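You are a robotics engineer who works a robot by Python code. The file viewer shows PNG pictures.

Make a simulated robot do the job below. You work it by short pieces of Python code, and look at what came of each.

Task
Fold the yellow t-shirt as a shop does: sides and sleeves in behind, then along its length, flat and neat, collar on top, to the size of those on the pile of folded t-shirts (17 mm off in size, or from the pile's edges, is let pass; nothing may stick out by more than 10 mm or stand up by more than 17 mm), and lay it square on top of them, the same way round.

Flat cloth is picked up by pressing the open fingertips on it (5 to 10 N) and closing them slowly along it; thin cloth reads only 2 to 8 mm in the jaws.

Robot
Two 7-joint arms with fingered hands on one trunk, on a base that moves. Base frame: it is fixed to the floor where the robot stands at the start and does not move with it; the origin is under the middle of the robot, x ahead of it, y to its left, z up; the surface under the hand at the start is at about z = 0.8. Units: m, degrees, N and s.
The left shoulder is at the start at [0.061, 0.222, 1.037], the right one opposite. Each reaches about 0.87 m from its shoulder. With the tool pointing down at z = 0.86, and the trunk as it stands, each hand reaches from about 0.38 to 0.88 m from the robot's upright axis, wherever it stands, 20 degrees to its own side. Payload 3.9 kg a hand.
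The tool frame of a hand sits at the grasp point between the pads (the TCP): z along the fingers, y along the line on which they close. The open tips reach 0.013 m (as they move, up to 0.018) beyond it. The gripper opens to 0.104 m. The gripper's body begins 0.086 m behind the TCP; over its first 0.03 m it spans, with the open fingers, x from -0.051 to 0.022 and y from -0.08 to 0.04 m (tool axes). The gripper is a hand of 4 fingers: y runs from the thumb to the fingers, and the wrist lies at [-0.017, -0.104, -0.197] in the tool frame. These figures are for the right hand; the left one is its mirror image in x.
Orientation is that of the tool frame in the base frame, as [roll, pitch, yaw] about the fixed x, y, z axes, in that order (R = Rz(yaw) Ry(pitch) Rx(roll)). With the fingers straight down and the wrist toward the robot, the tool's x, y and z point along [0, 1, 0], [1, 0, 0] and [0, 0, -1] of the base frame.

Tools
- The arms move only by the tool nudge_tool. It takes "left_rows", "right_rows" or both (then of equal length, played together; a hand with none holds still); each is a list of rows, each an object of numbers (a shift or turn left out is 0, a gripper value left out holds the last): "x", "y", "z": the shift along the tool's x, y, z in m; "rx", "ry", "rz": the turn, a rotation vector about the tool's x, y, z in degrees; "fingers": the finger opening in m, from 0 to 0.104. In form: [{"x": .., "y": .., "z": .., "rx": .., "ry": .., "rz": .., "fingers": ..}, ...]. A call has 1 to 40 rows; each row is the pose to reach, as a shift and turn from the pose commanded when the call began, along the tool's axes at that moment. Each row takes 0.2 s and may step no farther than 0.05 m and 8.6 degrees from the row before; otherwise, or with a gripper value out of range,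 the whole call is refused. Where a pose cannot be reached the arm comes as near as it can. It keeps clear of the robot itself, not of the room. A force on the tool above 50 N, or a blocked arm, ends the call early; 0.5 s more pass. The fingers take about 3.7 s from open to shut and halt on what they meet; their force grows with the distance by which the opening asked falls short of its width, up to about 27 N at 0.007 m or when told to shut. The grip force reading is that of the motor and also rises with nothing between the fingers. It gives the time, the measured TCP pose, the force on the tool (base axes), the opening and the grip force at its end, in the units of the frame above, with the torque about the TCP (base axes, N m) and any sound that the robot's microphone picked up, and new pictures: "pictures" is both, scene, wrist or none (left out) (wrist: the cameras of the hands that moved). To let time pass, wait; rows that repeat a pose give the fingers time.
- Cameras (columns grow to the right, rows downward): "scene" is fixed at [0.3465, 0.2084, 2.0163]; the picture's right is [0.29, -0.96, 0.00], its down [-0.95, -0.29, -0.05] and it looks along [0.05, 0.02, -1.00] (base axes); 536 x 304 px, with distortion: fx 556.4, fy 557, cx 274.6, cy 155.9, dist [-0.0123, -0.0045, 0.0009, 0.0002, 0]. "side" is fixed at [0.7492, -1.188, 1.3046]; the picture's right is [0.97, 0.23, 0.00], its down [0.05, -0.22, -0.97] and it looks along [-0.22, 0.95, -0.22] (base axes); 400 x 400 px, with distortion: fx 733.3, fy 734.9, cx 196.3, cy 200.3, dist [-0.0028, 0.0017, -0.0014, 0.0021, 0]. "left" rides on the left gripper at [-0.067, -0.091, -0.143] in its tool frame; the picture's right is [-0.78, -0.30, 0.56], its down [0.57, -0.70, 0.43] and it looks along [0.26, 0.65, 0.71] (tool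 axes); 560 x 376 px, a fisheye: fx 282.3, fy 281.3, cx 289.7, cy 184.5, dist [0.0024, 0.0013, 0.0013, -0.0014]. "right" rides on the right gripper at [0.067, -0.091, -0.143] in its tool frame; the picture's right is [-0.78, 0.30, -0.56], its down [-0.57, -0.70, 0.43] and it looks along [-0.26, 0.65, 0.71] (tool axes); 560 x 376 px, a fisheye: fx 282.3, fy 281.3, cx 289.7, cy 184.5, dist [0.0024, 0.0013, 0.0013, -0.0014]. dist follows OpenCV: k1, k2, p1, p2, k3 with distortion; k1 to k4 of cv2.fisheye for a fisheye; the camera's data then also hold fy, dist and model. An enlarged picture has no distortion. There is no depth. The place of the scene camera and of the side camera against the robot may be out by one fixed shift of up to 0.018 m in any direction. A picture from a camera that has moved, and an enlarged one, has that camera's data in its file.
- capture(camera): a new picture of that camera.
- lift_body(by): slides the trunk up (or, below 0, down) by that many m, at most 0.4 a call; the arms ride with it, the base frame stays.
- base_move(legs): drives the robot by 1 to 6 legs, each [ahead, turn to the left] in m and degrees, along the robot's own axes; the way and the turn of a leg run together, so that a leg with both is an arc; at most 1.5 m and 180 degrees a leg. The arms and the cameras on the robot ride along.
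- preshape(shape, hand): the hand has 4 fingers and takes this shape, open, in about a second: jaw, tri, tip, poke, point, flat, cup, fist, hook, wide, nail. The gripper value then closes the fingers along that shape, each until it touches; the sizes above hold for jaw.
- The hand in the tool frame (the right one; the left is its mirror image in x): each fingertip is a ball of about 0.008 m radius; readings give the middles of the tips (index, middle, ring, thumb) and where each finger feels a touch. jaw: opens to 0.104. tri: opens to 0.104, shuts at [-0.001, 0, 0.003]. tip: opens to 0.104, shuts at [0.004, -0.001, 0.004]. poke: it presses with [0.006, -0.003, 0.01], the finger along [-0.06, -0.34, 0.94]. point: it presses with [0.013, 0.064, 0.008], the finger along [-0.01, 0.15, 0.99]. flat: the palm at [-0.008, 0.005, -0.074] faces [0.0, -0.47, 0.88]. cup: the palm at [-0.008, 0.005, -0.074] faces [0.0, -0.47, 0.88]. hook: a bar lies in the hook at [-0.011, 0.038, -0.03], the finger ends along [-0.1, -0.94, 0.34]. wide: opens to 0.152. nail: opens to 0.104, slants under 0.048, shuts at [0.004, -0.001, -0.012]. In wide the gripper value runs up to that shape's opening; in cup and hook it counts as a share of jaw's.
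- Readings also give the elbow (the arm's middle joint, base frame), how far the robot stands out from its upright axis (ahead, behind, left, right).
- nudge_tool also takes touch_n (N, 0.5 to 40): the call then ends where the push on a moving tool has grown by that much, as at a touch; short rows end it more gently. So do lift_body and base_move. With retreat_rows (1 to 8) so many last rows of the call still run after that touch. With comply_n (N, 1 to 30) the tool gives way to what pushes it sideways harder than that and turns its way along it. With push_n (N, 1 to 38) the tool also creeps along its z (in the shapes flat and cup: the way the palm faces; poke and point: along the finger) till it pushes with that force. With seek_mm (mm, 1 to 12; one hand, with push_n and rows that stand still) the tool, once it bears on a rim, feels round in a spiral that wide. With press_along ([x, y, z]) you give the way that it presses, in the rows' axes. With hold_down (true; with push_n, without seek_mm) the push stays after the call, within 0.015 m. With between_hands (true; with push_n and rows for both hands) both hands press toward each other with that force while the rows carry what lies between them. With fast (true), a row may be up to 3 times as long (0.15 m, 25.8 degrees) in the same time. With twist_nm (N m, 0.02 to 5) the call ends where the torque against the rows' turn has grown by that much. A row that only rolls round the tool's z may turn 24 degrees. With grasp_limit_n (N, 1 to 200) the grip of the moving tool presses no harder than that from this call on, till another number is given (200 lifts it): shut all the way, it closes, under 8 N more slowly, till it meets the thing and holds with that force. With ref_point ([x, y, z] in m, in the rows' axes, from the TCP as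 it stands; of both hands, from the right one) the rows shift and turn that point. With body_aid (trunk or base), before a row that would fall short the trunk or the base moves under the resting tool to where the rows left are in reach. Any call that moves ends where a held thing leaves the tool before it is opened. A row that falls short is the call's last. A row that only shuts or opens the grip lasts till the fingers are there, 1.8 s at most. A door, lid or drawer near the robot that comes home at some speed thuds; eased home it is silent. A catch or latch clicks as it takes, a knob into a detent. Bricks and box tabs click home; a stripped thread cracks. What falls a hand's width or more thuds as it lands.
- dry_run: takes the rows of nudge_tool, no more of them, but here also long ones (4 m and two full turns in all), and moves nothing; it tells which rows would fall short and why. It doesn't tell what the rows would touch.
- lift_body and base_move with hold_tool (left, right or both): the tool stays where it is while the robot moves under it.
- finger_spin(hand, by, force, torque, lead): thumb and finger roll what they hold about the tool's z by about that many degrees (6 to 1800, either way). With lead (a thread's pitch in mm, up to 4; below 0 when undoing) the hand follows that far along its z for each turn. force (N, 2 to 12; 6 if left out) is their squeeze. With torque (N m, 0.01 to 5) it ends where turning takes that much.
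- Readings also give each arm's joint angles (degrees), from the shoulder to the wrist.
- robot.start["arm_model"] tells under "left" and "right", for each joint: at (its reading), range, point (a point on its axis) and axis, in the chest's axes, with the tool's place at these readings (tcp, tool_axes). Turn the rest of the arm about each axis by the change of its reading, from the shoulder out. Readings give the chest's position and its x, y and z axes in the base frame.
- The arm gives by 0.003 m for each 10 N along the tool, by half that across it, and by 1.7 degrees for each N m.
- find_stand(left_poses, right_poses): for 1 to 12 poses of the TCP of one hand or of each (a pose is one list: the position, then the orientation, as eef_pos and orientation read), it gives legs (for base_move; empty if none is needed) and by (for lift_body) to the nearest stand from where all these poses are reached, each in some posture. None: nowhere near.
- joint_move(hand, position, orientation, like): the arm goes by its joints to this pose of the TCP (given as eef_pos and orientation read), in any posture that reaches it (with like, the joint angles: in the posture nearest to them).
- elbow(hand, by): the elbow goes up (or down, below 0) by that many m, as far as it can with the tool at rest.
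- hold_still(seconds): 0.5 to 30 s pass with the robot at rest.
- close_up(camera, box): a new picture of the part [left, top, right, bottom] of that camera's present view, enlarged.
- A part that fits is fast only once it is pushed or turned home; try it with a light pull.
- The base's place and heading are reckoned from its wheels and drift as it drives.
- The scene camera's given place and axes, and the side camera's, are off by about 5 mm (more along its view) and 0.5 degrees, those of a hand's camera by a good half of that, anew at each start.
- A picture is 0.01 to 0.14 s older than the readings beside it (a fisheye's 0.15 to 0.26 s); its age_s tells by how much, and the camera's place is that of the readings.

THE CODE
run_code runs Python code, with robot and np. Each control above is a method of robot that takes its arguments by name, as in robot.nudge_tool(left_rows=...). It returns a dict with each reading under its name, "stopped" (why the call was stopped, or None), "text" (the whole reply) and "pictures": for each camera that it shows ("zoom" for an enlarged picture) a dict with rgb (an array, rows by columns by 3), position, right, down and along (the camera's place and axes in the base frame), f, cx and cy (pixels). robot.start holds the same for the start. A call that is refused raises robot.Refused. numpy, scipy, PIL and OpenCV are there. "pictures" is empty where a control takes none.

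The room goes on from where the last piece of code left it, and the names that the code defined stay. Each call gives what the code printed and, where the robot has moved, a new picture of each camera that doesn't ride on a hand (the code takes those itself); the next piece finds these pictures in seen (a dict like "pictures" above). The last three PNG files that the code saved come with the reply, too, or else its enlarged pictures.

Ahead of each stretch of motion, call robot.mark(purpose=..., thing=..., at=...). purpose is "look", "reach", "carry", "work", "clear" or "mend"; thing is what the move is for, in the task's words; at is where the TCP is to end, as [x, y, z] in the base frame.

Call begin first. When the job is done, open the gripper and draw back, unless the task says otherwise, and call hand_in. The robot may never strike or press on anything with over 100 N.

Request:
begin()

```text
The code runs in /workdir/runs/start0.
time_s: 0.0
left_eef_pos: [0.3549, 0.5098, 1.0186]
left_orientation: [-179.5, -0.3, 89.8]
left_force: [0.0, 0.0, 0.0]
left_ft_torque: [0.0, 0.0, 0.0]
left_width: 0.1038
left_grasp_force: 0.1
left_shape: jaw
left_fingertips: [[-0.0121, 0.059, 0.0026], [0.0111, 0.0603, 0.0044], [0.0353, 0.0603, -0.0008], [-0.0001, -0.0598, 0.0013]]
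left_joint angles: [-27.1, 69.1, 68.5, 124.5, 90.5, -97.7, 10.4]
left_elbow: [-0.0011, 0.499, 0.9721]
right_eef_pos: [0.5044, 0.007, 1.1095]
right_orientation: [179.8, -0.1, 90.3]
right_force: [0.0, 0.0, 0.0]
right_ft_torque: [0.0, 0.0, 0.0]
right_width: 0.1036
right_grasp_force: 0.1
right_shape: jaw
right_fingertips: [[0.0124, 0.0586, 0.0034], [-0.0112, 0.06, 0.0044], [-0.035, 0.059, 0.0], [0.0008, -0.06, 0.0011]]
right_joint angles: [104.7, 50.0, -54.0, 91.9, -101.4, 101.1, -118.2]
right_elbow: [0.333, -0.3221, 1.178]
trunk travel left (down, up): [-0.488, 0.452]
robot x, y, heading: [-0.0006, -0.0001, -0.1]
stands out: [0.58, 0.24, 0.57, 0.4]
chest position: [0.0003, 0.0002, 1.0351]
chest axes: [[1.0, 0.0, -0.0001], [0.0, 1.0, -0.0002], [0.0001, 0.0002, 1.0]]
at 0 s; pictures: scene, side
```

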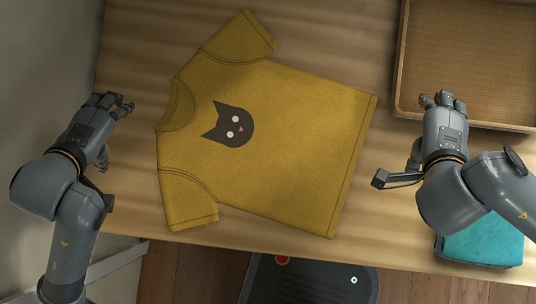

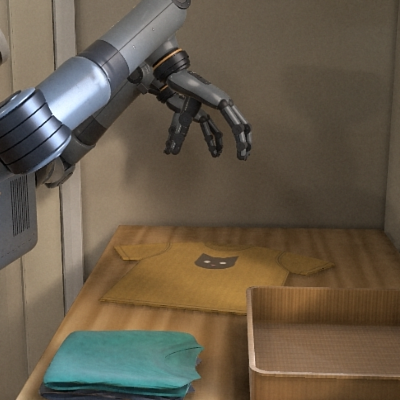

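```python
import json
print(robot.start.keys())
for k,v in robot.start.items():
    if k not in('pictures','text'): print(k, v)
for k,v in robot.start['pictures'].items():
    print(k,{a:(b if a!='rgb' else b.shape) for a,b in v.items()})
from PIL import Image
r=robot.close_up(camera='scene',box=[140,0,400,260])
print({a:(b if a!='rgb' else b.shape) for a,b in r['pictures']['zoom'].items()})
Image.fromarray(r['pictures']['zoom']['rgb']).save('a.png')
r=robot.close_up(camera='scene',box=[410,180,536,290])
Image.fromarray(r['pictures']['zoom']['rgb']).save('b.png')
r=robot.close_up(camera='side',box=[20,300,240,400])
Image.fromarray(r['pictures']['zoom']['rgb']).save('c.png')
```

```text
dict_keys(['stopped', 'text', 'time_s', 'left_eef_pos', 'left_orientation', 'left_force', 'left_ft_torque', 'left_width', 'left_grasp_force', 'left_shape', 'left_fingertips', 'left_joint angles', 'left_elbow', 'right_eef_pos', 'right_orientation', 'right_force', 'right_ft_torque', 'right_width', 'right_grasp_force', 'right_shape', 'right_fingertips', 'right_joint angles', 'right_elbow', 'trunk travel left (down, up)', 'robot x, y, heading', 'stands out', 'chest position', 'chest axes', 'pictures', 'arm_model'])
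stopped None
time_s 0.0
left_eef_pos [0.3549, 0.5098, 1.0186]
left_orientation [-179.5, -0.3, 89.8]
left_force [0.0, 0.0, 0.0]
left_ft_torque [0.0, 0.0, 0.0]
left_width 0.1038
left_grasp_force 0.1
left_shape jaw
left_fingertips [[-0.0121, 0.059, 0.0026], [0.0111, 0.0603, 0.0044], [0.0353, 0.0603, -0.0008], [-0.0001, -0.0598, 0.0013]]
left_joint angles [-27.1, 69.1, 68.5, 124.5, 90.5, -97.7, 10.4]
left_elbow [-0.0011, 0.499, 0.9721]
right_eef_pos [0.5044, 0.007, 1.1095]
right_orientation [179.8, -0.1, 90.3]
right_force [0.0, 0.0, 0.0]
right_ft_torque [0.0, 0.0, 0.0]
right_width 0.1036
right_grasp_force 0.1
right_shape jaw
right_fingertips [[0.0124, 0.0586, 0.0034], [-0.0112, 0.06, 0.0044], [-0.035, 0.059, 0.0], [0.0008, -0.06, 0.0011]]
right_joint angles [104.7, 50.0, -54.0, 91.9, -101.4, 101.1, -118.2]
right_elbow [0.333, -0.3221, 1.178]
trunk travel left (down, up) [-0.488, 0.452]
robot x, y, heading [-0.0006, -0.0001, -0.1]
stands out [0.58, 0.24, 0.57, 0.4]
chest position [0.0003, 0.0002, 1.0351]
chest axes [[1.0, 0.0, -0.0001], [0.0, 1.0, -0.0002], [0.0001, 0.0002, 1.0]]
arm_model {'left': {'at': [-27.12, 69.11, 68.55, 124.49, 90.49, -97.7, 10.36], 'range': [[-66.0, 170.0], [-23.0, 147.0], [-147.0, 147.0], [2.0, 144.0], [-164.0, 164.0], [-115.0, 115.0], [-172.0, 172.0]], 'point': [[0.0699, 0.1534, 0.0001], [0.0605, 0.2222, 0.0023], [0.0361, 0.3015, -0.023], [-0.0012, 0.4987, -0.0632], [0.0797, 0.5079, 0.0153], [0.2517, 0.5257, 0.1814], [0.2844, 0.5259, 0.1373]], 'axis': [[0.0, -0.9553, -0.2957], [0.8901, 0.1348, -0.4354], [0.2812, -0.9143, 0.2917], [0.6972, -0.0143, -0.7168], [-0.7028, 0.184, -0.6872], [-0.1476, -0.9827, -0.1122], [-0.5956, -0.0022, 0.8033]], 'slides': [False, False, False, False, False, False, False], 'tcp': [0.3545, 0.5096, -0.016], 'tool_axes': [[0.0032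, 1.0, 0.0052], [1.0, -0.0032, -0.0078], [-0.0078, 0.0052, -1.0]]}, 'right': {'at': [104.67, 50.03, -53.96, 91.87, -101.4, 101.14, -118.25], 'range': [[-66.0, 170.0], [-23.0, 147.0], [-147.0, 147.0], [2.0, 144.0], [-164.0, 164.0], [-115.0, 115.0], [-172.0, 172.0]], 'point': [[0.0699, -0.1537, 0.0001], [0.0897, -0.2156, 0.0246], [0.1602, -0.2551, 0.0562], [0.3329, -0.322, 0.1432], [0.3845, -0.2404, 0.2021], [0.3988, -0.0111, 0.2707], [0.4321, -0.0108, 0.2269]], 'axis': [[0.0, -0.9554, 0.2954], [0.2534, -0.2857, -0.9242], [0.8127, -0.4553, 0.3636], [-0.5136, -0.265, 0.8161], [0.2486, 0.8644, 0.4371], [-0.7035, 0.4713, -0.5319], [0.6052, 0.005, -0.796]], 'slides': [False, False, False, False, False, False, False], 'tcp': [0.504, 0.0067, 0.0746], 'tool_axes': [[-0.0047, 1.0, 0.0026], [1.0, 0.0047, 0.0043], [0.0043, 0.0026, -1.0]]}}
scene {'position': array([0.3465, 0.2084, 2.0163]), 'right': array([ 0.2923, -0.9563,  0.    ]), 'down': array([-0.9549, -0.2919, -0.0546]), 'along': array([ 0.0522,  0.016 , -0.9985]), 'f': 556.4, 'cx': 274.6, 'cy': 155.9, 'fy': 557.0, 'dist': array([-0.0123, -0.0045,  0.0009,  0.0002,  0.    ]), 'model': 'radial', 'age_s': 0.052, 'rgb': (304, 536, 3)}
right {'position': array([0.4131, 0.0729, 1.2525]), 'right': array([ 0.2971, -0.7756,  0.557 ]), 'down': array([-0.6972, -0.5747, -0.4284]), 'along': array([ 0.6523, -0.2611, -0.7115]), 'f': 282.3, 'cx': 289.7, 'cy': 184.5, 'fy': 281.3, 'dist': array([ 0.0024,  0.0013,  0.0013, -0.0014]), 'model': 'fisheye', 'age_s': 0.186, 'rgb': (376, 560, 3)}
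left {'position': array([0.2654, 0.4426, 1.1624]), 'right': array([-0.3038, -0.7722, -0.5581]), 'down': array([-0.7025,  0.5772, -0.4164]), 'along': array([ 0.6437,  0.2656, -0.7178]), 'f': 282.3, 'cx': 289.7, 'cy': 184.5, 'fy': 281.3, 'dist': array([ 0.0024,  0.0013,  0.0013, -0.0014]), 'model': 'fisheye', 'age_s': 0.182, 'rgb': (376, 560, 3)}
side {'position': array([ 0.7492, -1.188 ,  1.3046]), 'right': array([0.9742, 0.2257, 0.    ]), 'down': array([ 0.0502, -0.2167, -0.975 ]), 'along': array([-0.22  ,  0.9498, -0.2224]), 'f': 733.3, 'cx': 196.3, 'cy': 200.3, 'fy': 734.9, 'dist': array([-0.0028,  0.0017, -0.0014,  0.0021,  0.    ]), 'model': 'radial', 'age_s': 0.022, 'rgb': (400, 400, 3)}
{'position': array([0.3465, 0.2084, 2.0163]), 'right': array([ 0.2923, -0.9563,  0.    ]), 'down': array([-0.9549, -0.2919, -0.0546]), 'along': array([ 0.0522,  0.016 , -0.9985]), 'f': 655.0, 'cx': 273.3, 'cy': 183.7, 'age_s': 0.052, 'rgb': (306, 536, 3)}
at 0 s; pictures: a.png, b.png, c.png
```

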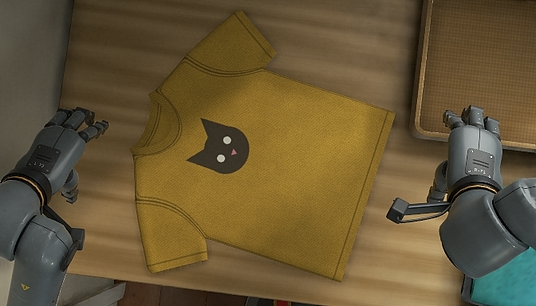

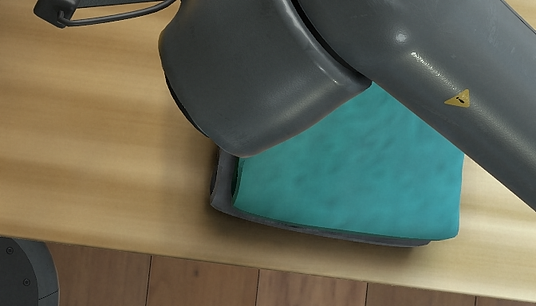

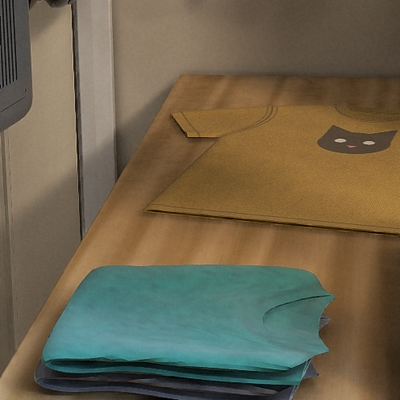

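```python
import cv2
def save(p,n,s=1):
    im=Image.fromarray(p['rgb'])
    if s!=1: im=im.resize((int(im.width*s),int(im.height*s)),Image.LANCZOS)
    im.save(n)
S=robot.start['pictures']
save(S['left'],'a.png',2); save(S['right'],'b.png',2); save(S['scene'],'c.png',3)
def ray(p,u,v):
    fx=p['f']; fy=p.get('fy',fx)
    K=np.array([[fx,0,p['cx']],[0,fy,p['cy']],[0,0,1.]])
    pt=np.array([[[u,v]]],float)
    m=p.get('model')
    if m=='fisheye': q=cv2.fisheye.undistortPoints(pt,K,np.array(p['dist'],float))[0,0]
    elif m=='radial': q=cv2.undistortPoints(pt,K,np.array(p['dist'],float))[0,0]
    else: q=np.array([(u-p['cx'])/fx,(v-p['cy'])/fy])
    d=q[0]*np.array(p['right'])+q[1]*np.array(p['down'])+np.array(p['along'])
    return np.array(p['position']),d/np.linalg.norm(d)
def onz(p,u,v,z):
    o,d=ray(p,u,v); return o+d*(z-o[2])/d[2]
def proj(p,X):
    X=np.atleast_2d(np.array(X,float))-np.array(p['position'])
    c=np.stack([X@np.array(p['right']),X@np.array(p['down']),X@np.array(p['along'])],1)
    fx=p['f']; fy=p.get('fy',fx)
    K=np.array([[fx,0,p['cx']],[0,fy,p['cy']],[0,0,1.]])
    m=p.get('model')
    if m=='fisheye':
        r=np.hypot(c[:,0],c[:,1]); th=np.arctan2(r,c[:,2]); k=p['dist']
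        td=th*(1+k[0]*th**2+k[1]*th**4+k[2]*th**6+k[3]*th**8); s=td/np.maximum(r,1e-9)
        return np.stack([fx*c[:,0]*s+p['cx'],fy*c[:,1]*s+p['cy']],1)
    x=c[:,0]/c[:,2]; y=c[:,1]/c[:,2]
    if m=='radial':
        k1,k2,p1,p2,k3=p['dist']; r2=x*x+y*y; g=1+k1*r2+k2*r2**2+k3*r2**3
        x,y=x*g+2*p1*x*y+p2*(r2+2*x*x), y*g+p1*(r2+2*y*y)+2*p2*x*y
    return np.stack([fx*x+p['cx'],fy*y+p['cy']],1)
def tri(*obs):
    A=np.zeros((3,3));b=np.zeros(3);R=[]
    for p,u,v in obs:
        o,d=ray(p,u,v);M=np.eye(3)-np.outer(d,d);A+=M;b+=M@o;R.append((o,M))
    X=np.linalg.solve(A,b)
    return X,[round(float(np.linalg.norm(M@(X-o))),4) for o,M in R]
np.set_printoptions(precision=4,suppress=True,linewidth=160)
print(tri((S['scene'],331,239),(S['side'],100,300)))
print(tri((S['scene'],169,231),(S['side'],114,247)))
print(tri((S['scene'],218,221),(S['side'],123,260)))
print(tri((S['scene'],276,46),(S['side'],303,274)))
print(tri((S['scene'],247,9),(S['side'],335,264)))
print(tri((S['scene'],241,129),(S['side'],215,266)))
```

```text
(array([0.2727, 0.0586, 0.808 ]), [0.0011, 0.0011])
(array([0.1848, 0.3972, 0.8096]), [0.0034, 0.0034])
(array([0.2376, 0.3028, 0.8102]), [0.002, 0.002])
(array([0.6386, 0.2949, 0.8112]), [0.0026, 0.0026])
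(array([0.7   , 0.3804, 0.8107]), [0.0017, 0.0017])
(array([0.4438, 0.3149, 0.8077]), [0.0007, 0.0007])
at 0 s; pictures: a.png, b.png, c.png
```

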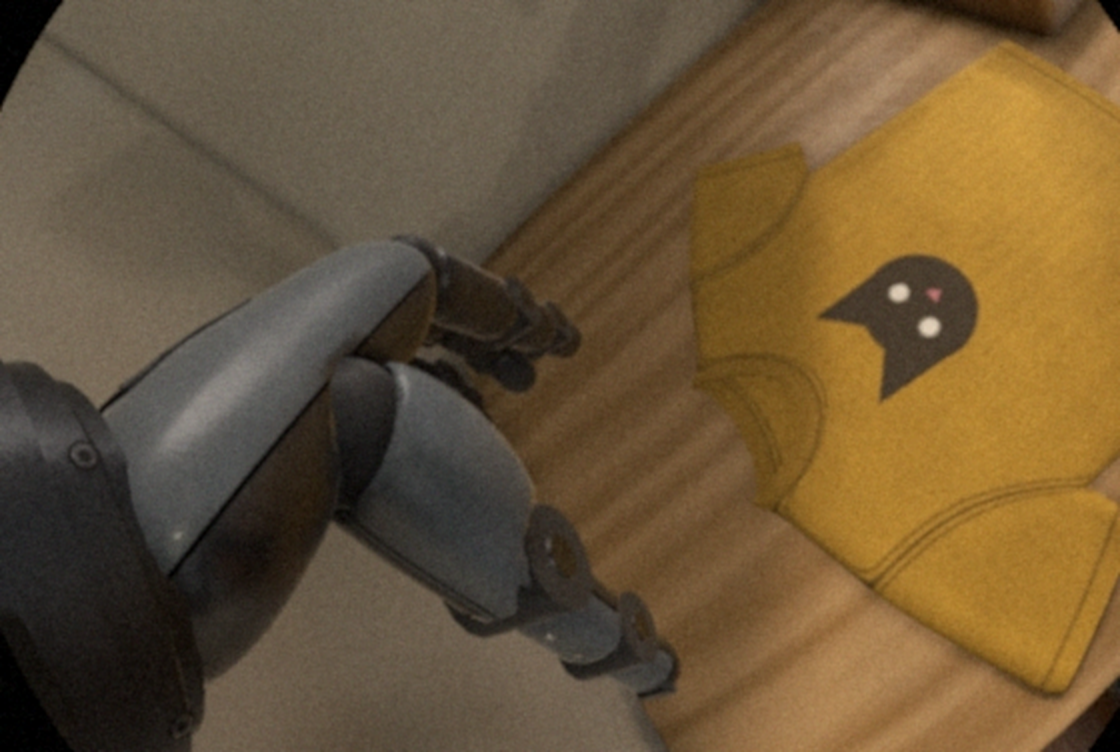

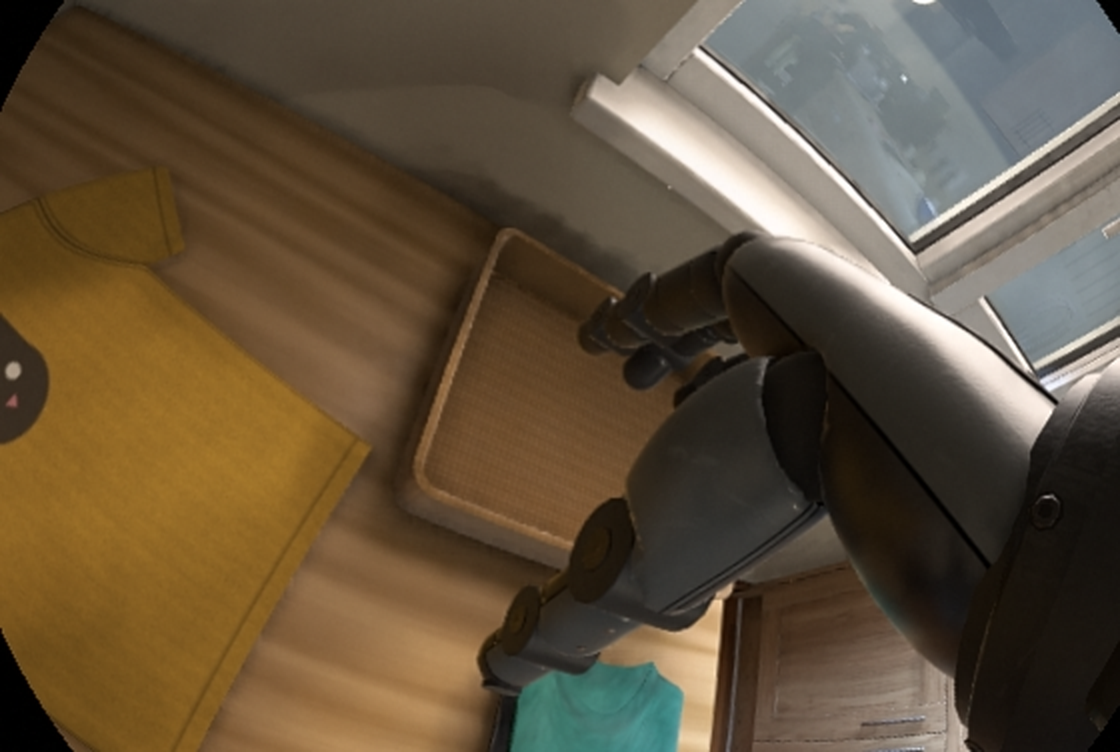

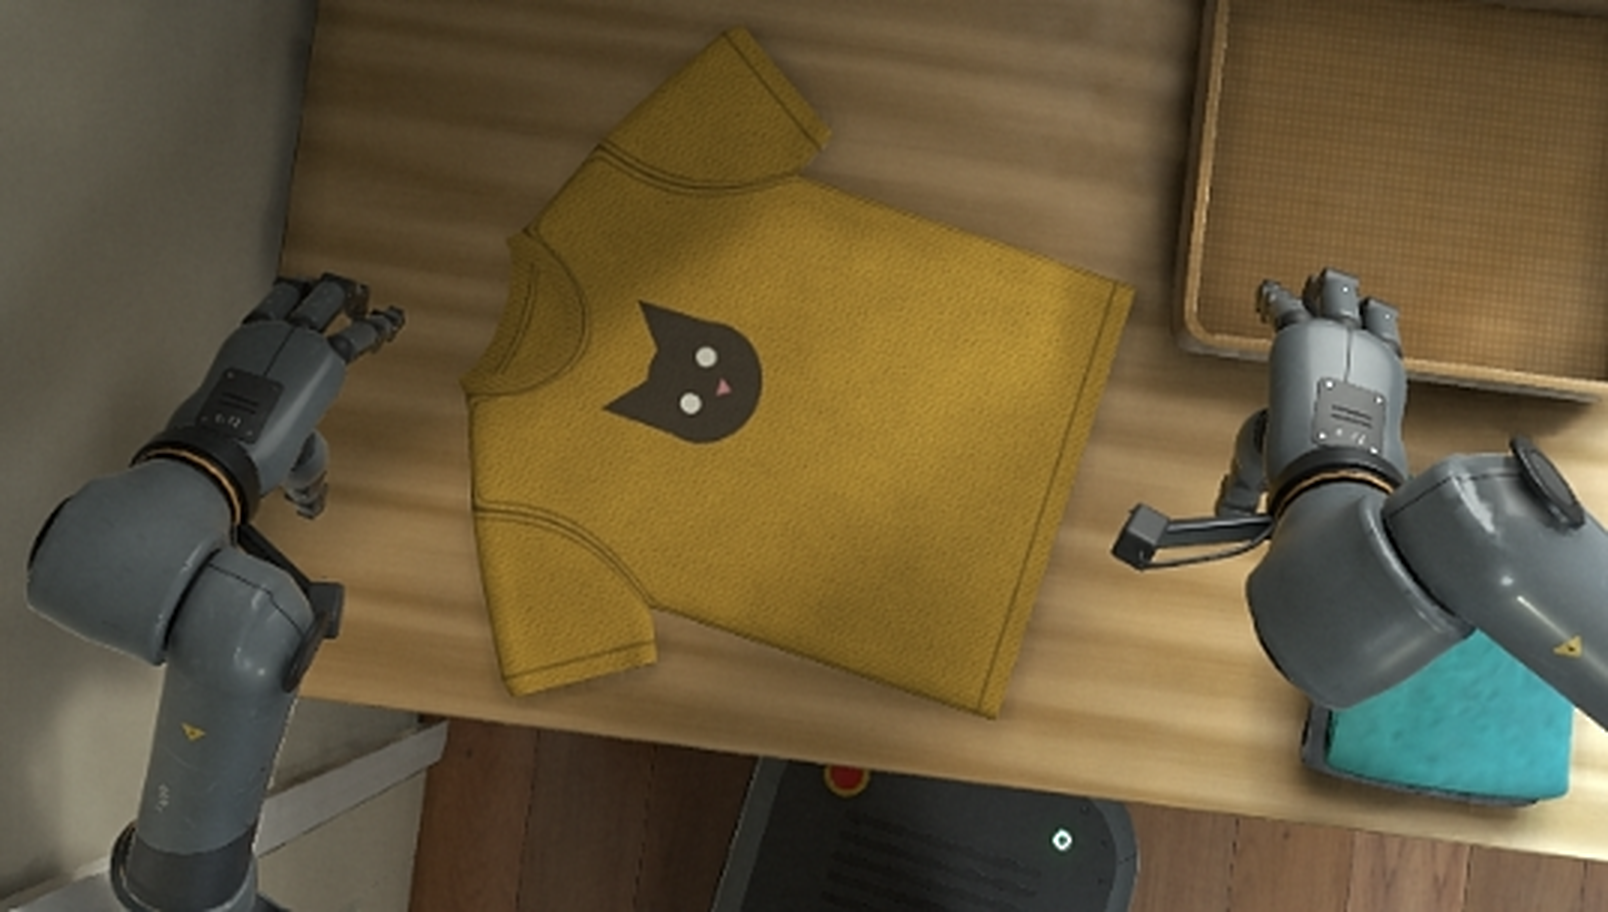

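```python
def ortho(p,z,x0,x1,y0,y1,res=0.001,grid=0.05,name=None):
    xs=np.arange(x1,x0,-res); ys=np.arange(y1,y0,-res)
    X,Y=np.meshgrid(xs,ys,indexing='ij')
    uv=proj(p,np.stack([X.ravel(),Y.ravel(),np.full(X.size,z)],1)).astype(np.float32)
    im=cv2.remap(np.ascontiguousarray(p['rgb']),uv[:,0].reshape(X.shape),uv[:,1].reshape(X.shape),cv2.INTER_CUBIC)
    if grid:
        ov=im.copy()
        for x in np.arange(np.ceil(x0/grid)*grid,x1,grid):
            r=int(round((x1-x)/res)); cv2.line(ov,(0,r),(im.shape[1],r),(255,255,255),1)
        for y in np.arange(np.ceil(y0/grid)*grid,y1,grid):
            c=int(round((y1-y)/res)); cv2.line(ov,(c,0),(c,im.shape[0]),(255,255,255),1)
        im=cv2.addWeighted(im,0.75,ov,0.25,0)
        for x in np.arange(np.ceil(x0/grid)*grid,x1,grid):
            r=int(round((x1-x)/res)); cv2.putText(im,'%.2f'%x,(2,r-2),0,0.4,(255,255,255),1)
        for y in np.arange(np.ceil(y0/grid)*grid,y1,grid):
            c=int(round((y1-y)/res)); cv2.putText(im,'%.2f'%y,(c+2,12),0,0.4,(255,255,255),1)
    if name: Image.fromarray(im).save(name)
    return im
ortho(S['scene'],0.808,0.05,0.9,-0.5,0.7,name='a.png')
r=robot.close_up(camera='side',box=[30,310,220,400]); Z1=r['pictures']['zoom']; save(Z1,'b.png',3)
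r=robot.close_up(camera='right',box=[220,300,380,376]); Z2=r['pictures']['zoom']; save(Z2,'c.png',2)
for Z in(Z1,Z2):print({a:(b if a!='rgb' else b.shape) for a,b in Z.items()})
```

```text
{'position': array([ 0.7492, -1.188 ,  1.3046]), 'right': array([0.9742, 0.2257, 0.    ]), 'down': array([ 0.0502, -0.2167, -0.975 ]), 'along': array([-0.22  ,  0.9498, -0.2224]), 'f': 1539.7, 'cx': 350.2, 'cy': -29.1, 'age_s': 0.022, 'rgb': (400, 400, 3)}
{'position': array([0.4131, 0.0729, 1.2525]), 'right': array([ 0.2971, -0.7756,  0.557 ]), 'down': array([-0.6972, -0.5747, -0.4284]), 'along': array([ 0.6523, -0.2611, -0.7115]), 'f': 803.0, 'cx': 241.1, 'cy': -234.0, 'age_s': 0.186, 'rgb': (560, 560, 3)}
at 0 s; pictures: a.png, b.png, c.png
```

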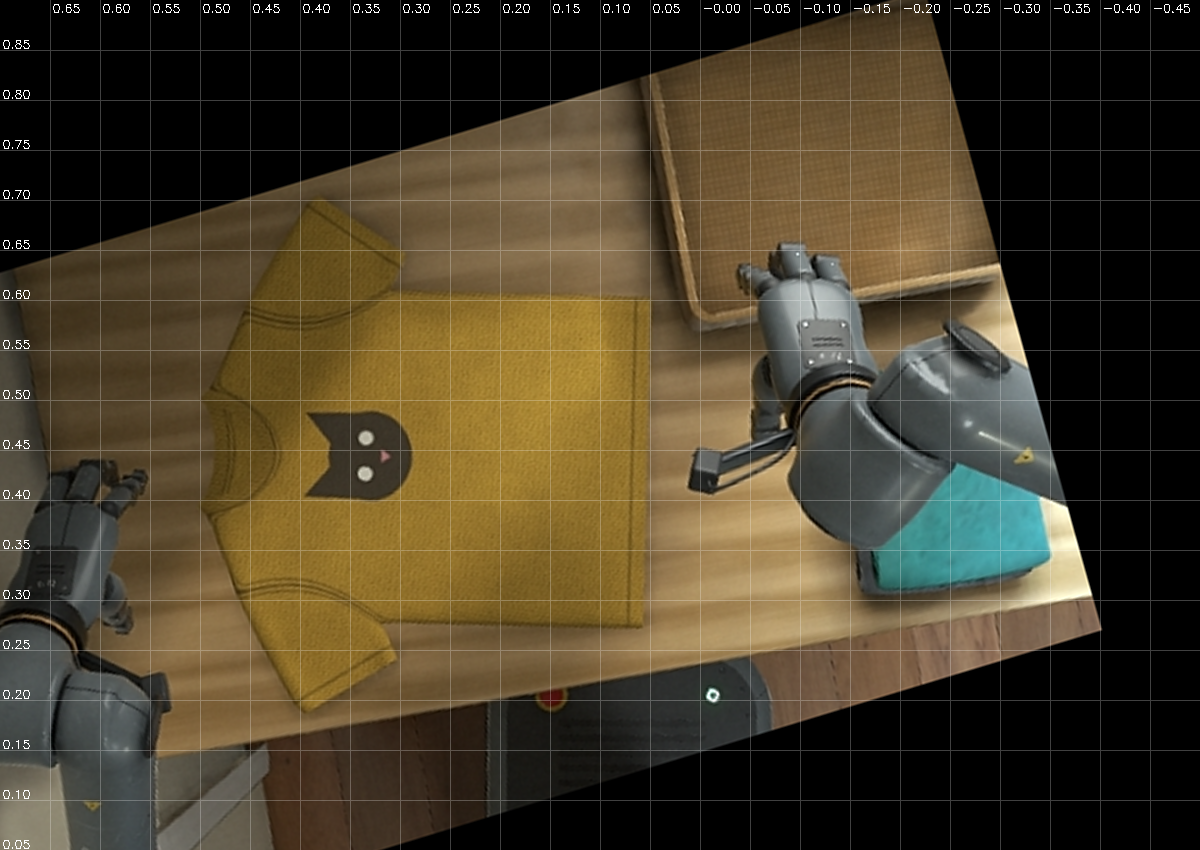

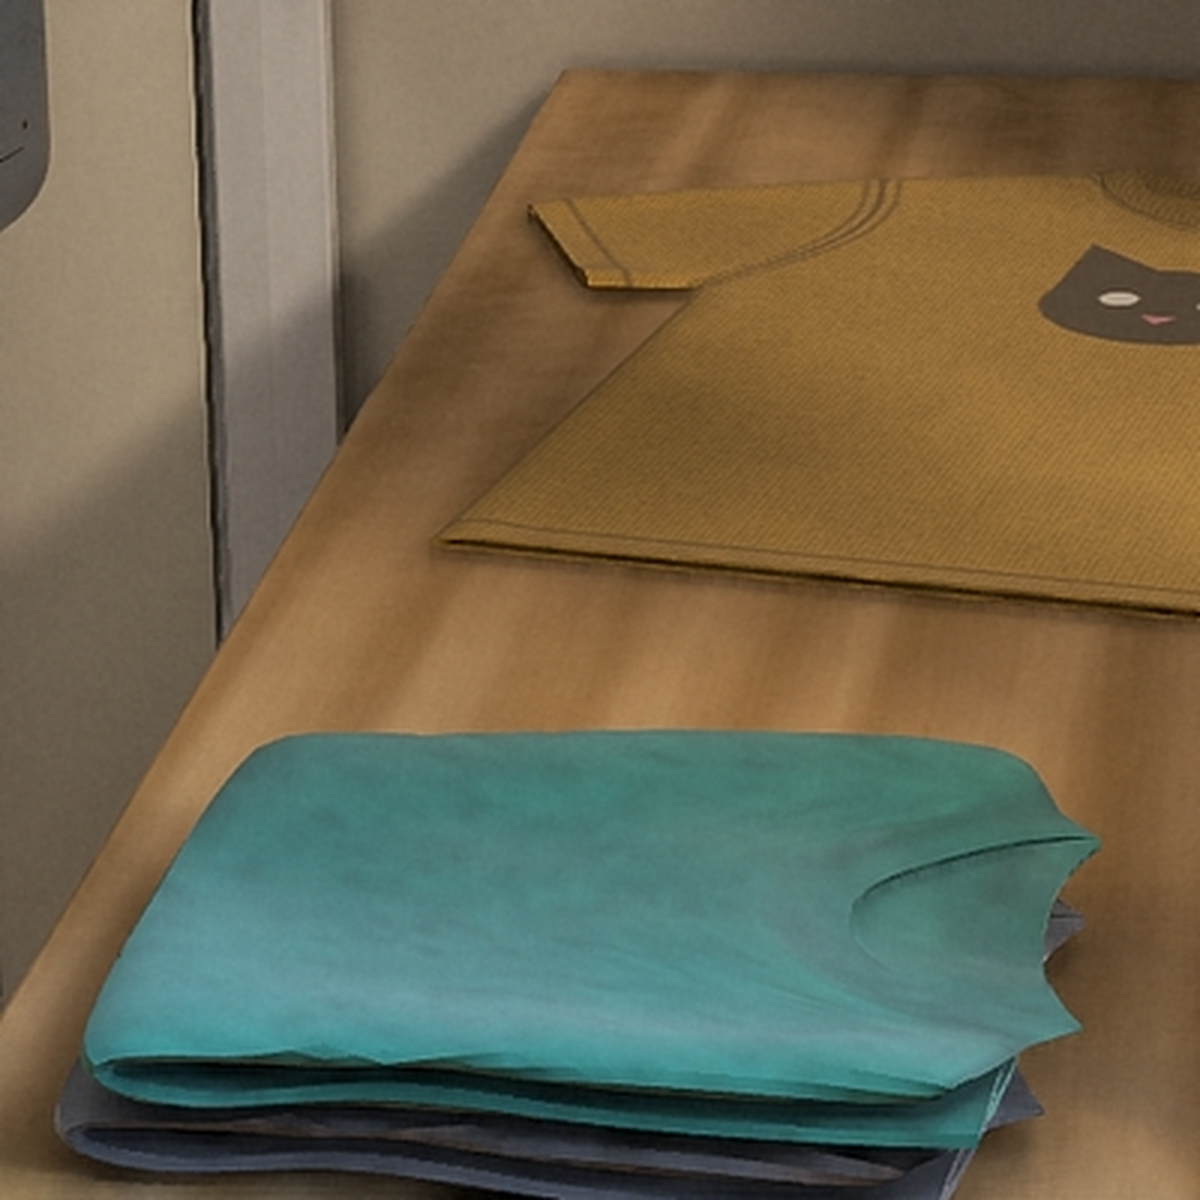

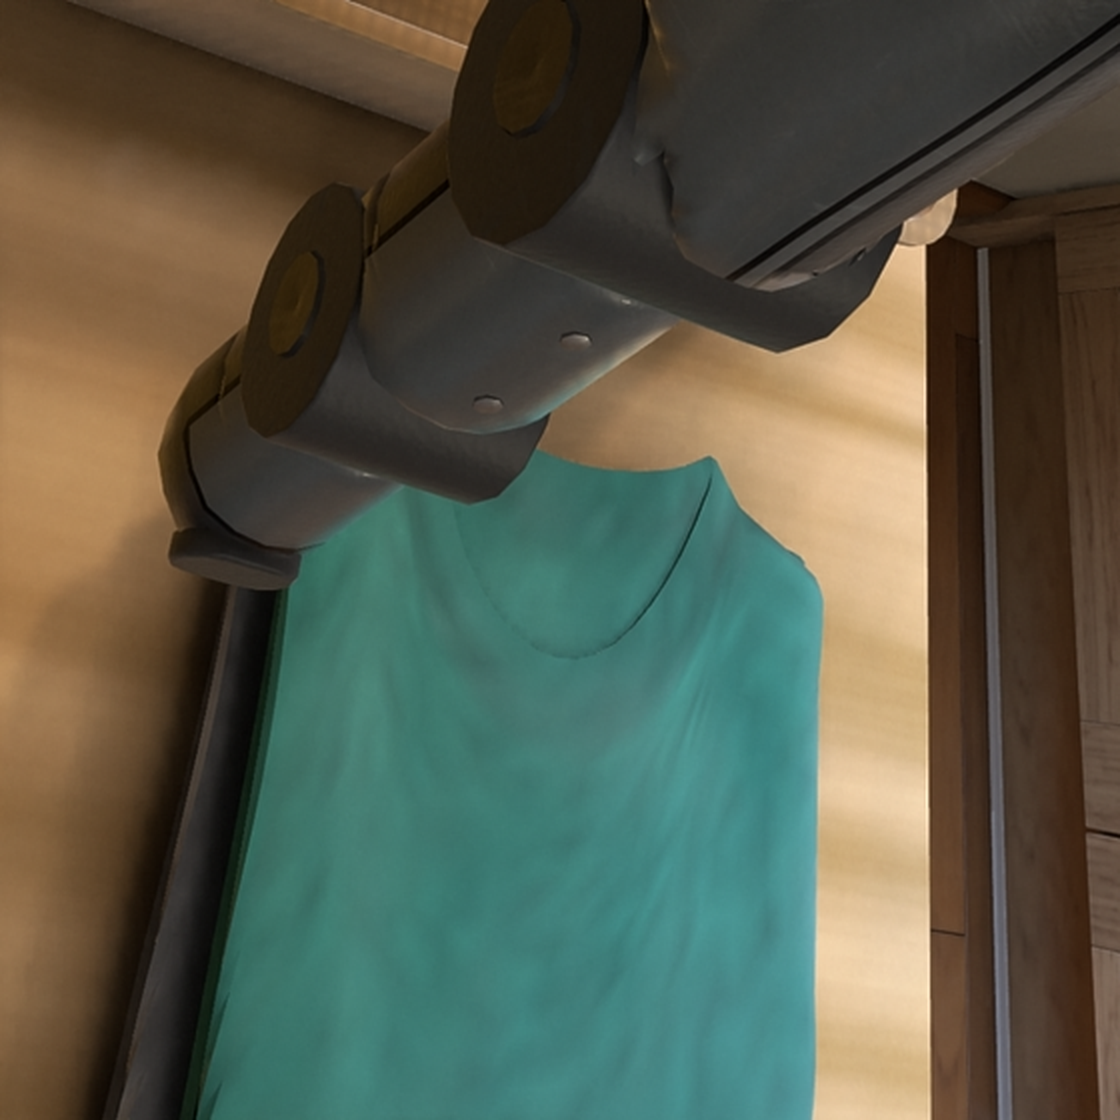

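```python
print('collar tip R',tri((Z1,1081/3,1030/3),(Z2,711/2,458/2)))
print('shoulder R',tri((Z1,950/3,1090/3),(Z2,822/2,598/2)))
print('neck low',tri((Z1,850/3,920/3),(Z2,572/2,657/2)))
print('bottom R',tri((Z1,88/3,1062/3),(S['scene'],1567/3,793/3)))
print('bottom L',tri((Z1,275/3,742/3),(S['scene'],1328/3,762/3)))
for z in (0.85,0.86):
  print(z)
  for n,(u,v) in dict(tipR=(1081,1030),tipL=(1099,840),shR=(950,1090),shL=(1020,755),botR=(88,1062),botL=(275,742),midL=(600,731),midR=(600,1060)).items(): print(n,onz(Z1,u/3,v/3,z))
ortho(S['right'],0.855,0.2,0.65,-0.45,0.0,res=0.0006,name='a.png')
ortho(Z1,0.855,0.2,0.65,-0.45,0.0,res=0.0006,name='b.png')
ortho(S['scene'],0.855,0.2,0.65,-0.45,0.0,res=0.0006,name='c.png')
```

```text
collar tip R (array([ 0.5472, -0.2626,  0.8341]), [0.0052, 0.0052])
shoulder R (array([ 0.5276, -0.3077,  0.8394]), [0.0043, 0.0043])
neck low (array([ 0.4844, -0.2279,  0.8374]), [0.0053, 0.0053])
bottom R (array([ 0.3405, -0.3382,  0.8391]), [0.0021, 0.0021])
bottom L (array([ 0.3134, -0.1703,  0.8413]), [0.0008, 0.0008])
0.85
tipR [ 0.5494 -0.2963  0.85  ]
tipL [ 0.5321 -0.2001  0.85  ]
shR [ 0.5287 -0.3292  0.85  ]
shL [ 0.5024 -0.1557  0.85  ]
botR [ 0.3478 -0.3581  0.85  ]
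botL [ 0.3208 -0.1895  0.85  ]
midL [ 0.397  -0.1647  0.85  ]
midR [ 0.4531 -0.3328  0.85  ]
0.86
tipR [ 0.5538 -0.3159  0.86  ]
tipL [ 0.5368 -0.2218  0.86  ]
shR [ 0.5335 -0.348   0.86  ]
shL [ 0.5078 -0.1784  0.86  ]
botR [ 0.3567 -0.3764  0.86  ]
botL [ 0.3302 -0.2114  0.86  ]
midL [ 0.4047 -0.1872  0.86  ]
midR [ 0.4596 -0.3516  0.86  ]
at 0 s; pictures: a.png, b.png, c.png
```

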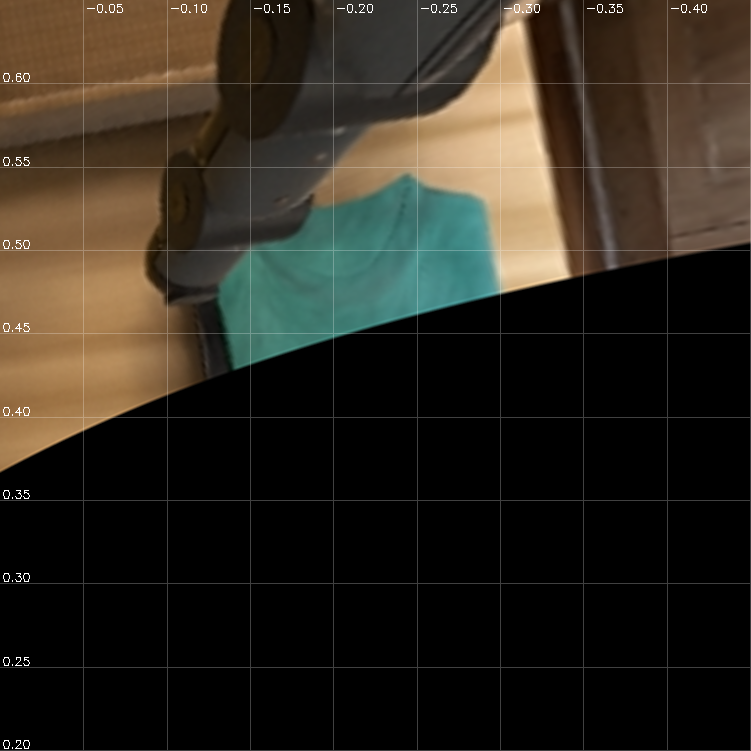

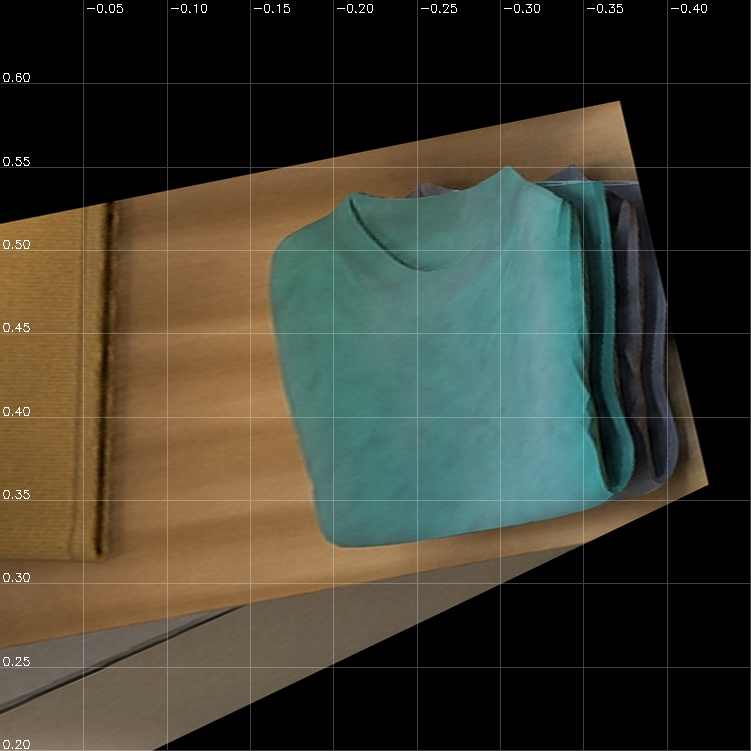

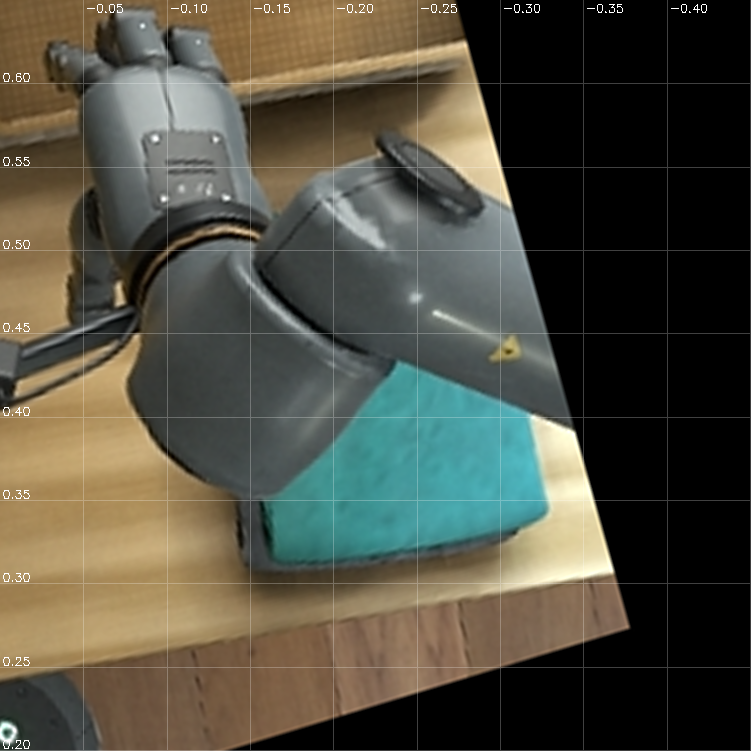

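```python
sc=S['scene']
print('table front',[onz(sc,u/3,v/3,0.803) for u,v in[(300,697),(760,757),(1607,860)]])
print('table left',[onz(sc,u/3,v/3,0.803) for u,v in[(320,0),(280,275)]])
print('floor/wall left',[onz(sc,u/3,v/3,0.0) for u,v in[(420,760),(400,910)]])
print('side table corners',[onz(S['side'],u,v,0.803) for u,v in[(118,226),(384,229),(17,399)]])
print('right cam table far',[onz(S['right'],u/2,v/2,0.803) for u,v in[(75,8),(300,115),(490,215),(722,600),(712,750)]])
print('left cam table',[onz(S['left'],u/2,v/2,0.803) for u,v in[(765,0),(490,260)]])
print('basket',tri((S['side'],248,288),(S['right'],420/2,480/2)),tri((sc,1190/3,325/3),(S['right'],420/2,480/2)), tri((sc,1190/3,325/3),(S['side'],248,288)))
pts=dict(hemN=(997,718),hemF=(1134,288),pitN=(654,604),pitF=(803,175),slvN1=(513,695),slvN2=(656,660),slvF1=(741,27),slvF2=(830,135),shN=(473,508),shF=(600,145),neckN=(467,397),neckF=(527,230),tipN=(460,381),tipF=(507,240))
P0={k:onz(sc,(u+.5)/3-.5,(v+.5)/3-.5,0.807) for k,(u,v) in pts.items()}
for k,v in P0.items():print(k,v)
ortho(S['left'],0.806,0.1,0.9,-0.1,0.8,name='a.png')
ortho(S['right'],0.806,0.1,1.0,-0.45,0.7,name='b.png')
r=robot.close_up(camera='scene',box=[0,170,240,304]); save(r['pictures']['zoom'],'c.png',2)
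```

```text
table front [array([0.1405, 0.5418, 0.803 ]), array([0.1969, 0.2108, 0.803 ]), array([ 0.3047, -0.3947,  0.803 ])]
table left [array([0.6327, 0.6866, 0.803 ]), array([0.4287, 0.651 , 0.803 ])]
floor/wall left [array([-0.0249,  0.6014,  0.    ]), array([-0.2011,  0.5703,  0.    ])]
side table corners [array([0.1189, 0.6071, 0.803 ]), array([0.8089, 0.7354, 0.803 ]), array([ 0.2903, -0.3269,  0.803 ])]
right cam table far [array([0.8092, 0.7296, 0.803 ]), array([0.8858, 0.3498, 0.803 ]), array([0.9415, 0.0918, 0.803 ]), array([ 0.6668, -0.3645,  0.803 ]), array([ 0.4947, -0.4011,  0.803 ])]
left cam table [array([0.9074, 0.1414, 0.803 ]), array([0.8138, 0.6247, 0.803 ])]
basket (array([0.5705, 0.0121, 0.8753]), [0.0074, 0.0074]) (array([0.5703, 0.017 , 0.8933]), [0.0005, 0.0005]) (array([0.5689, 0.013 , 0.8729]), [0.0055, 0.0055])
hemN [0.2743 0.0568 0.807 ]
hemF [0.602  0.0504 0.807 ]
pitN [0.2802 0.3172 0.807 ]
pitF [0.6111 0.3061 0.807 ]
slvN1 [0.1881 0.395  0.807 ]
slvN2 [0.2422 0.3039 0.807 ]
slvF1 [0.7033 0.3821 0.807 ]
slvF2 [0.6453 0.2958 0.807 ]
shN [0.3079 0.4634 0.807 ]
shF [0.5889 0.4551 0.807 ]
neckN [0.3836 0.4921 0.807 ]
neckF [0.5132 0.4874 0.807 ]
tipN [0.3932 0.5005 0.807 ]
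tipF [0.5019 0.4992 0.807 ]
at 0 s; pictures: a.png, b.png, c.png
```

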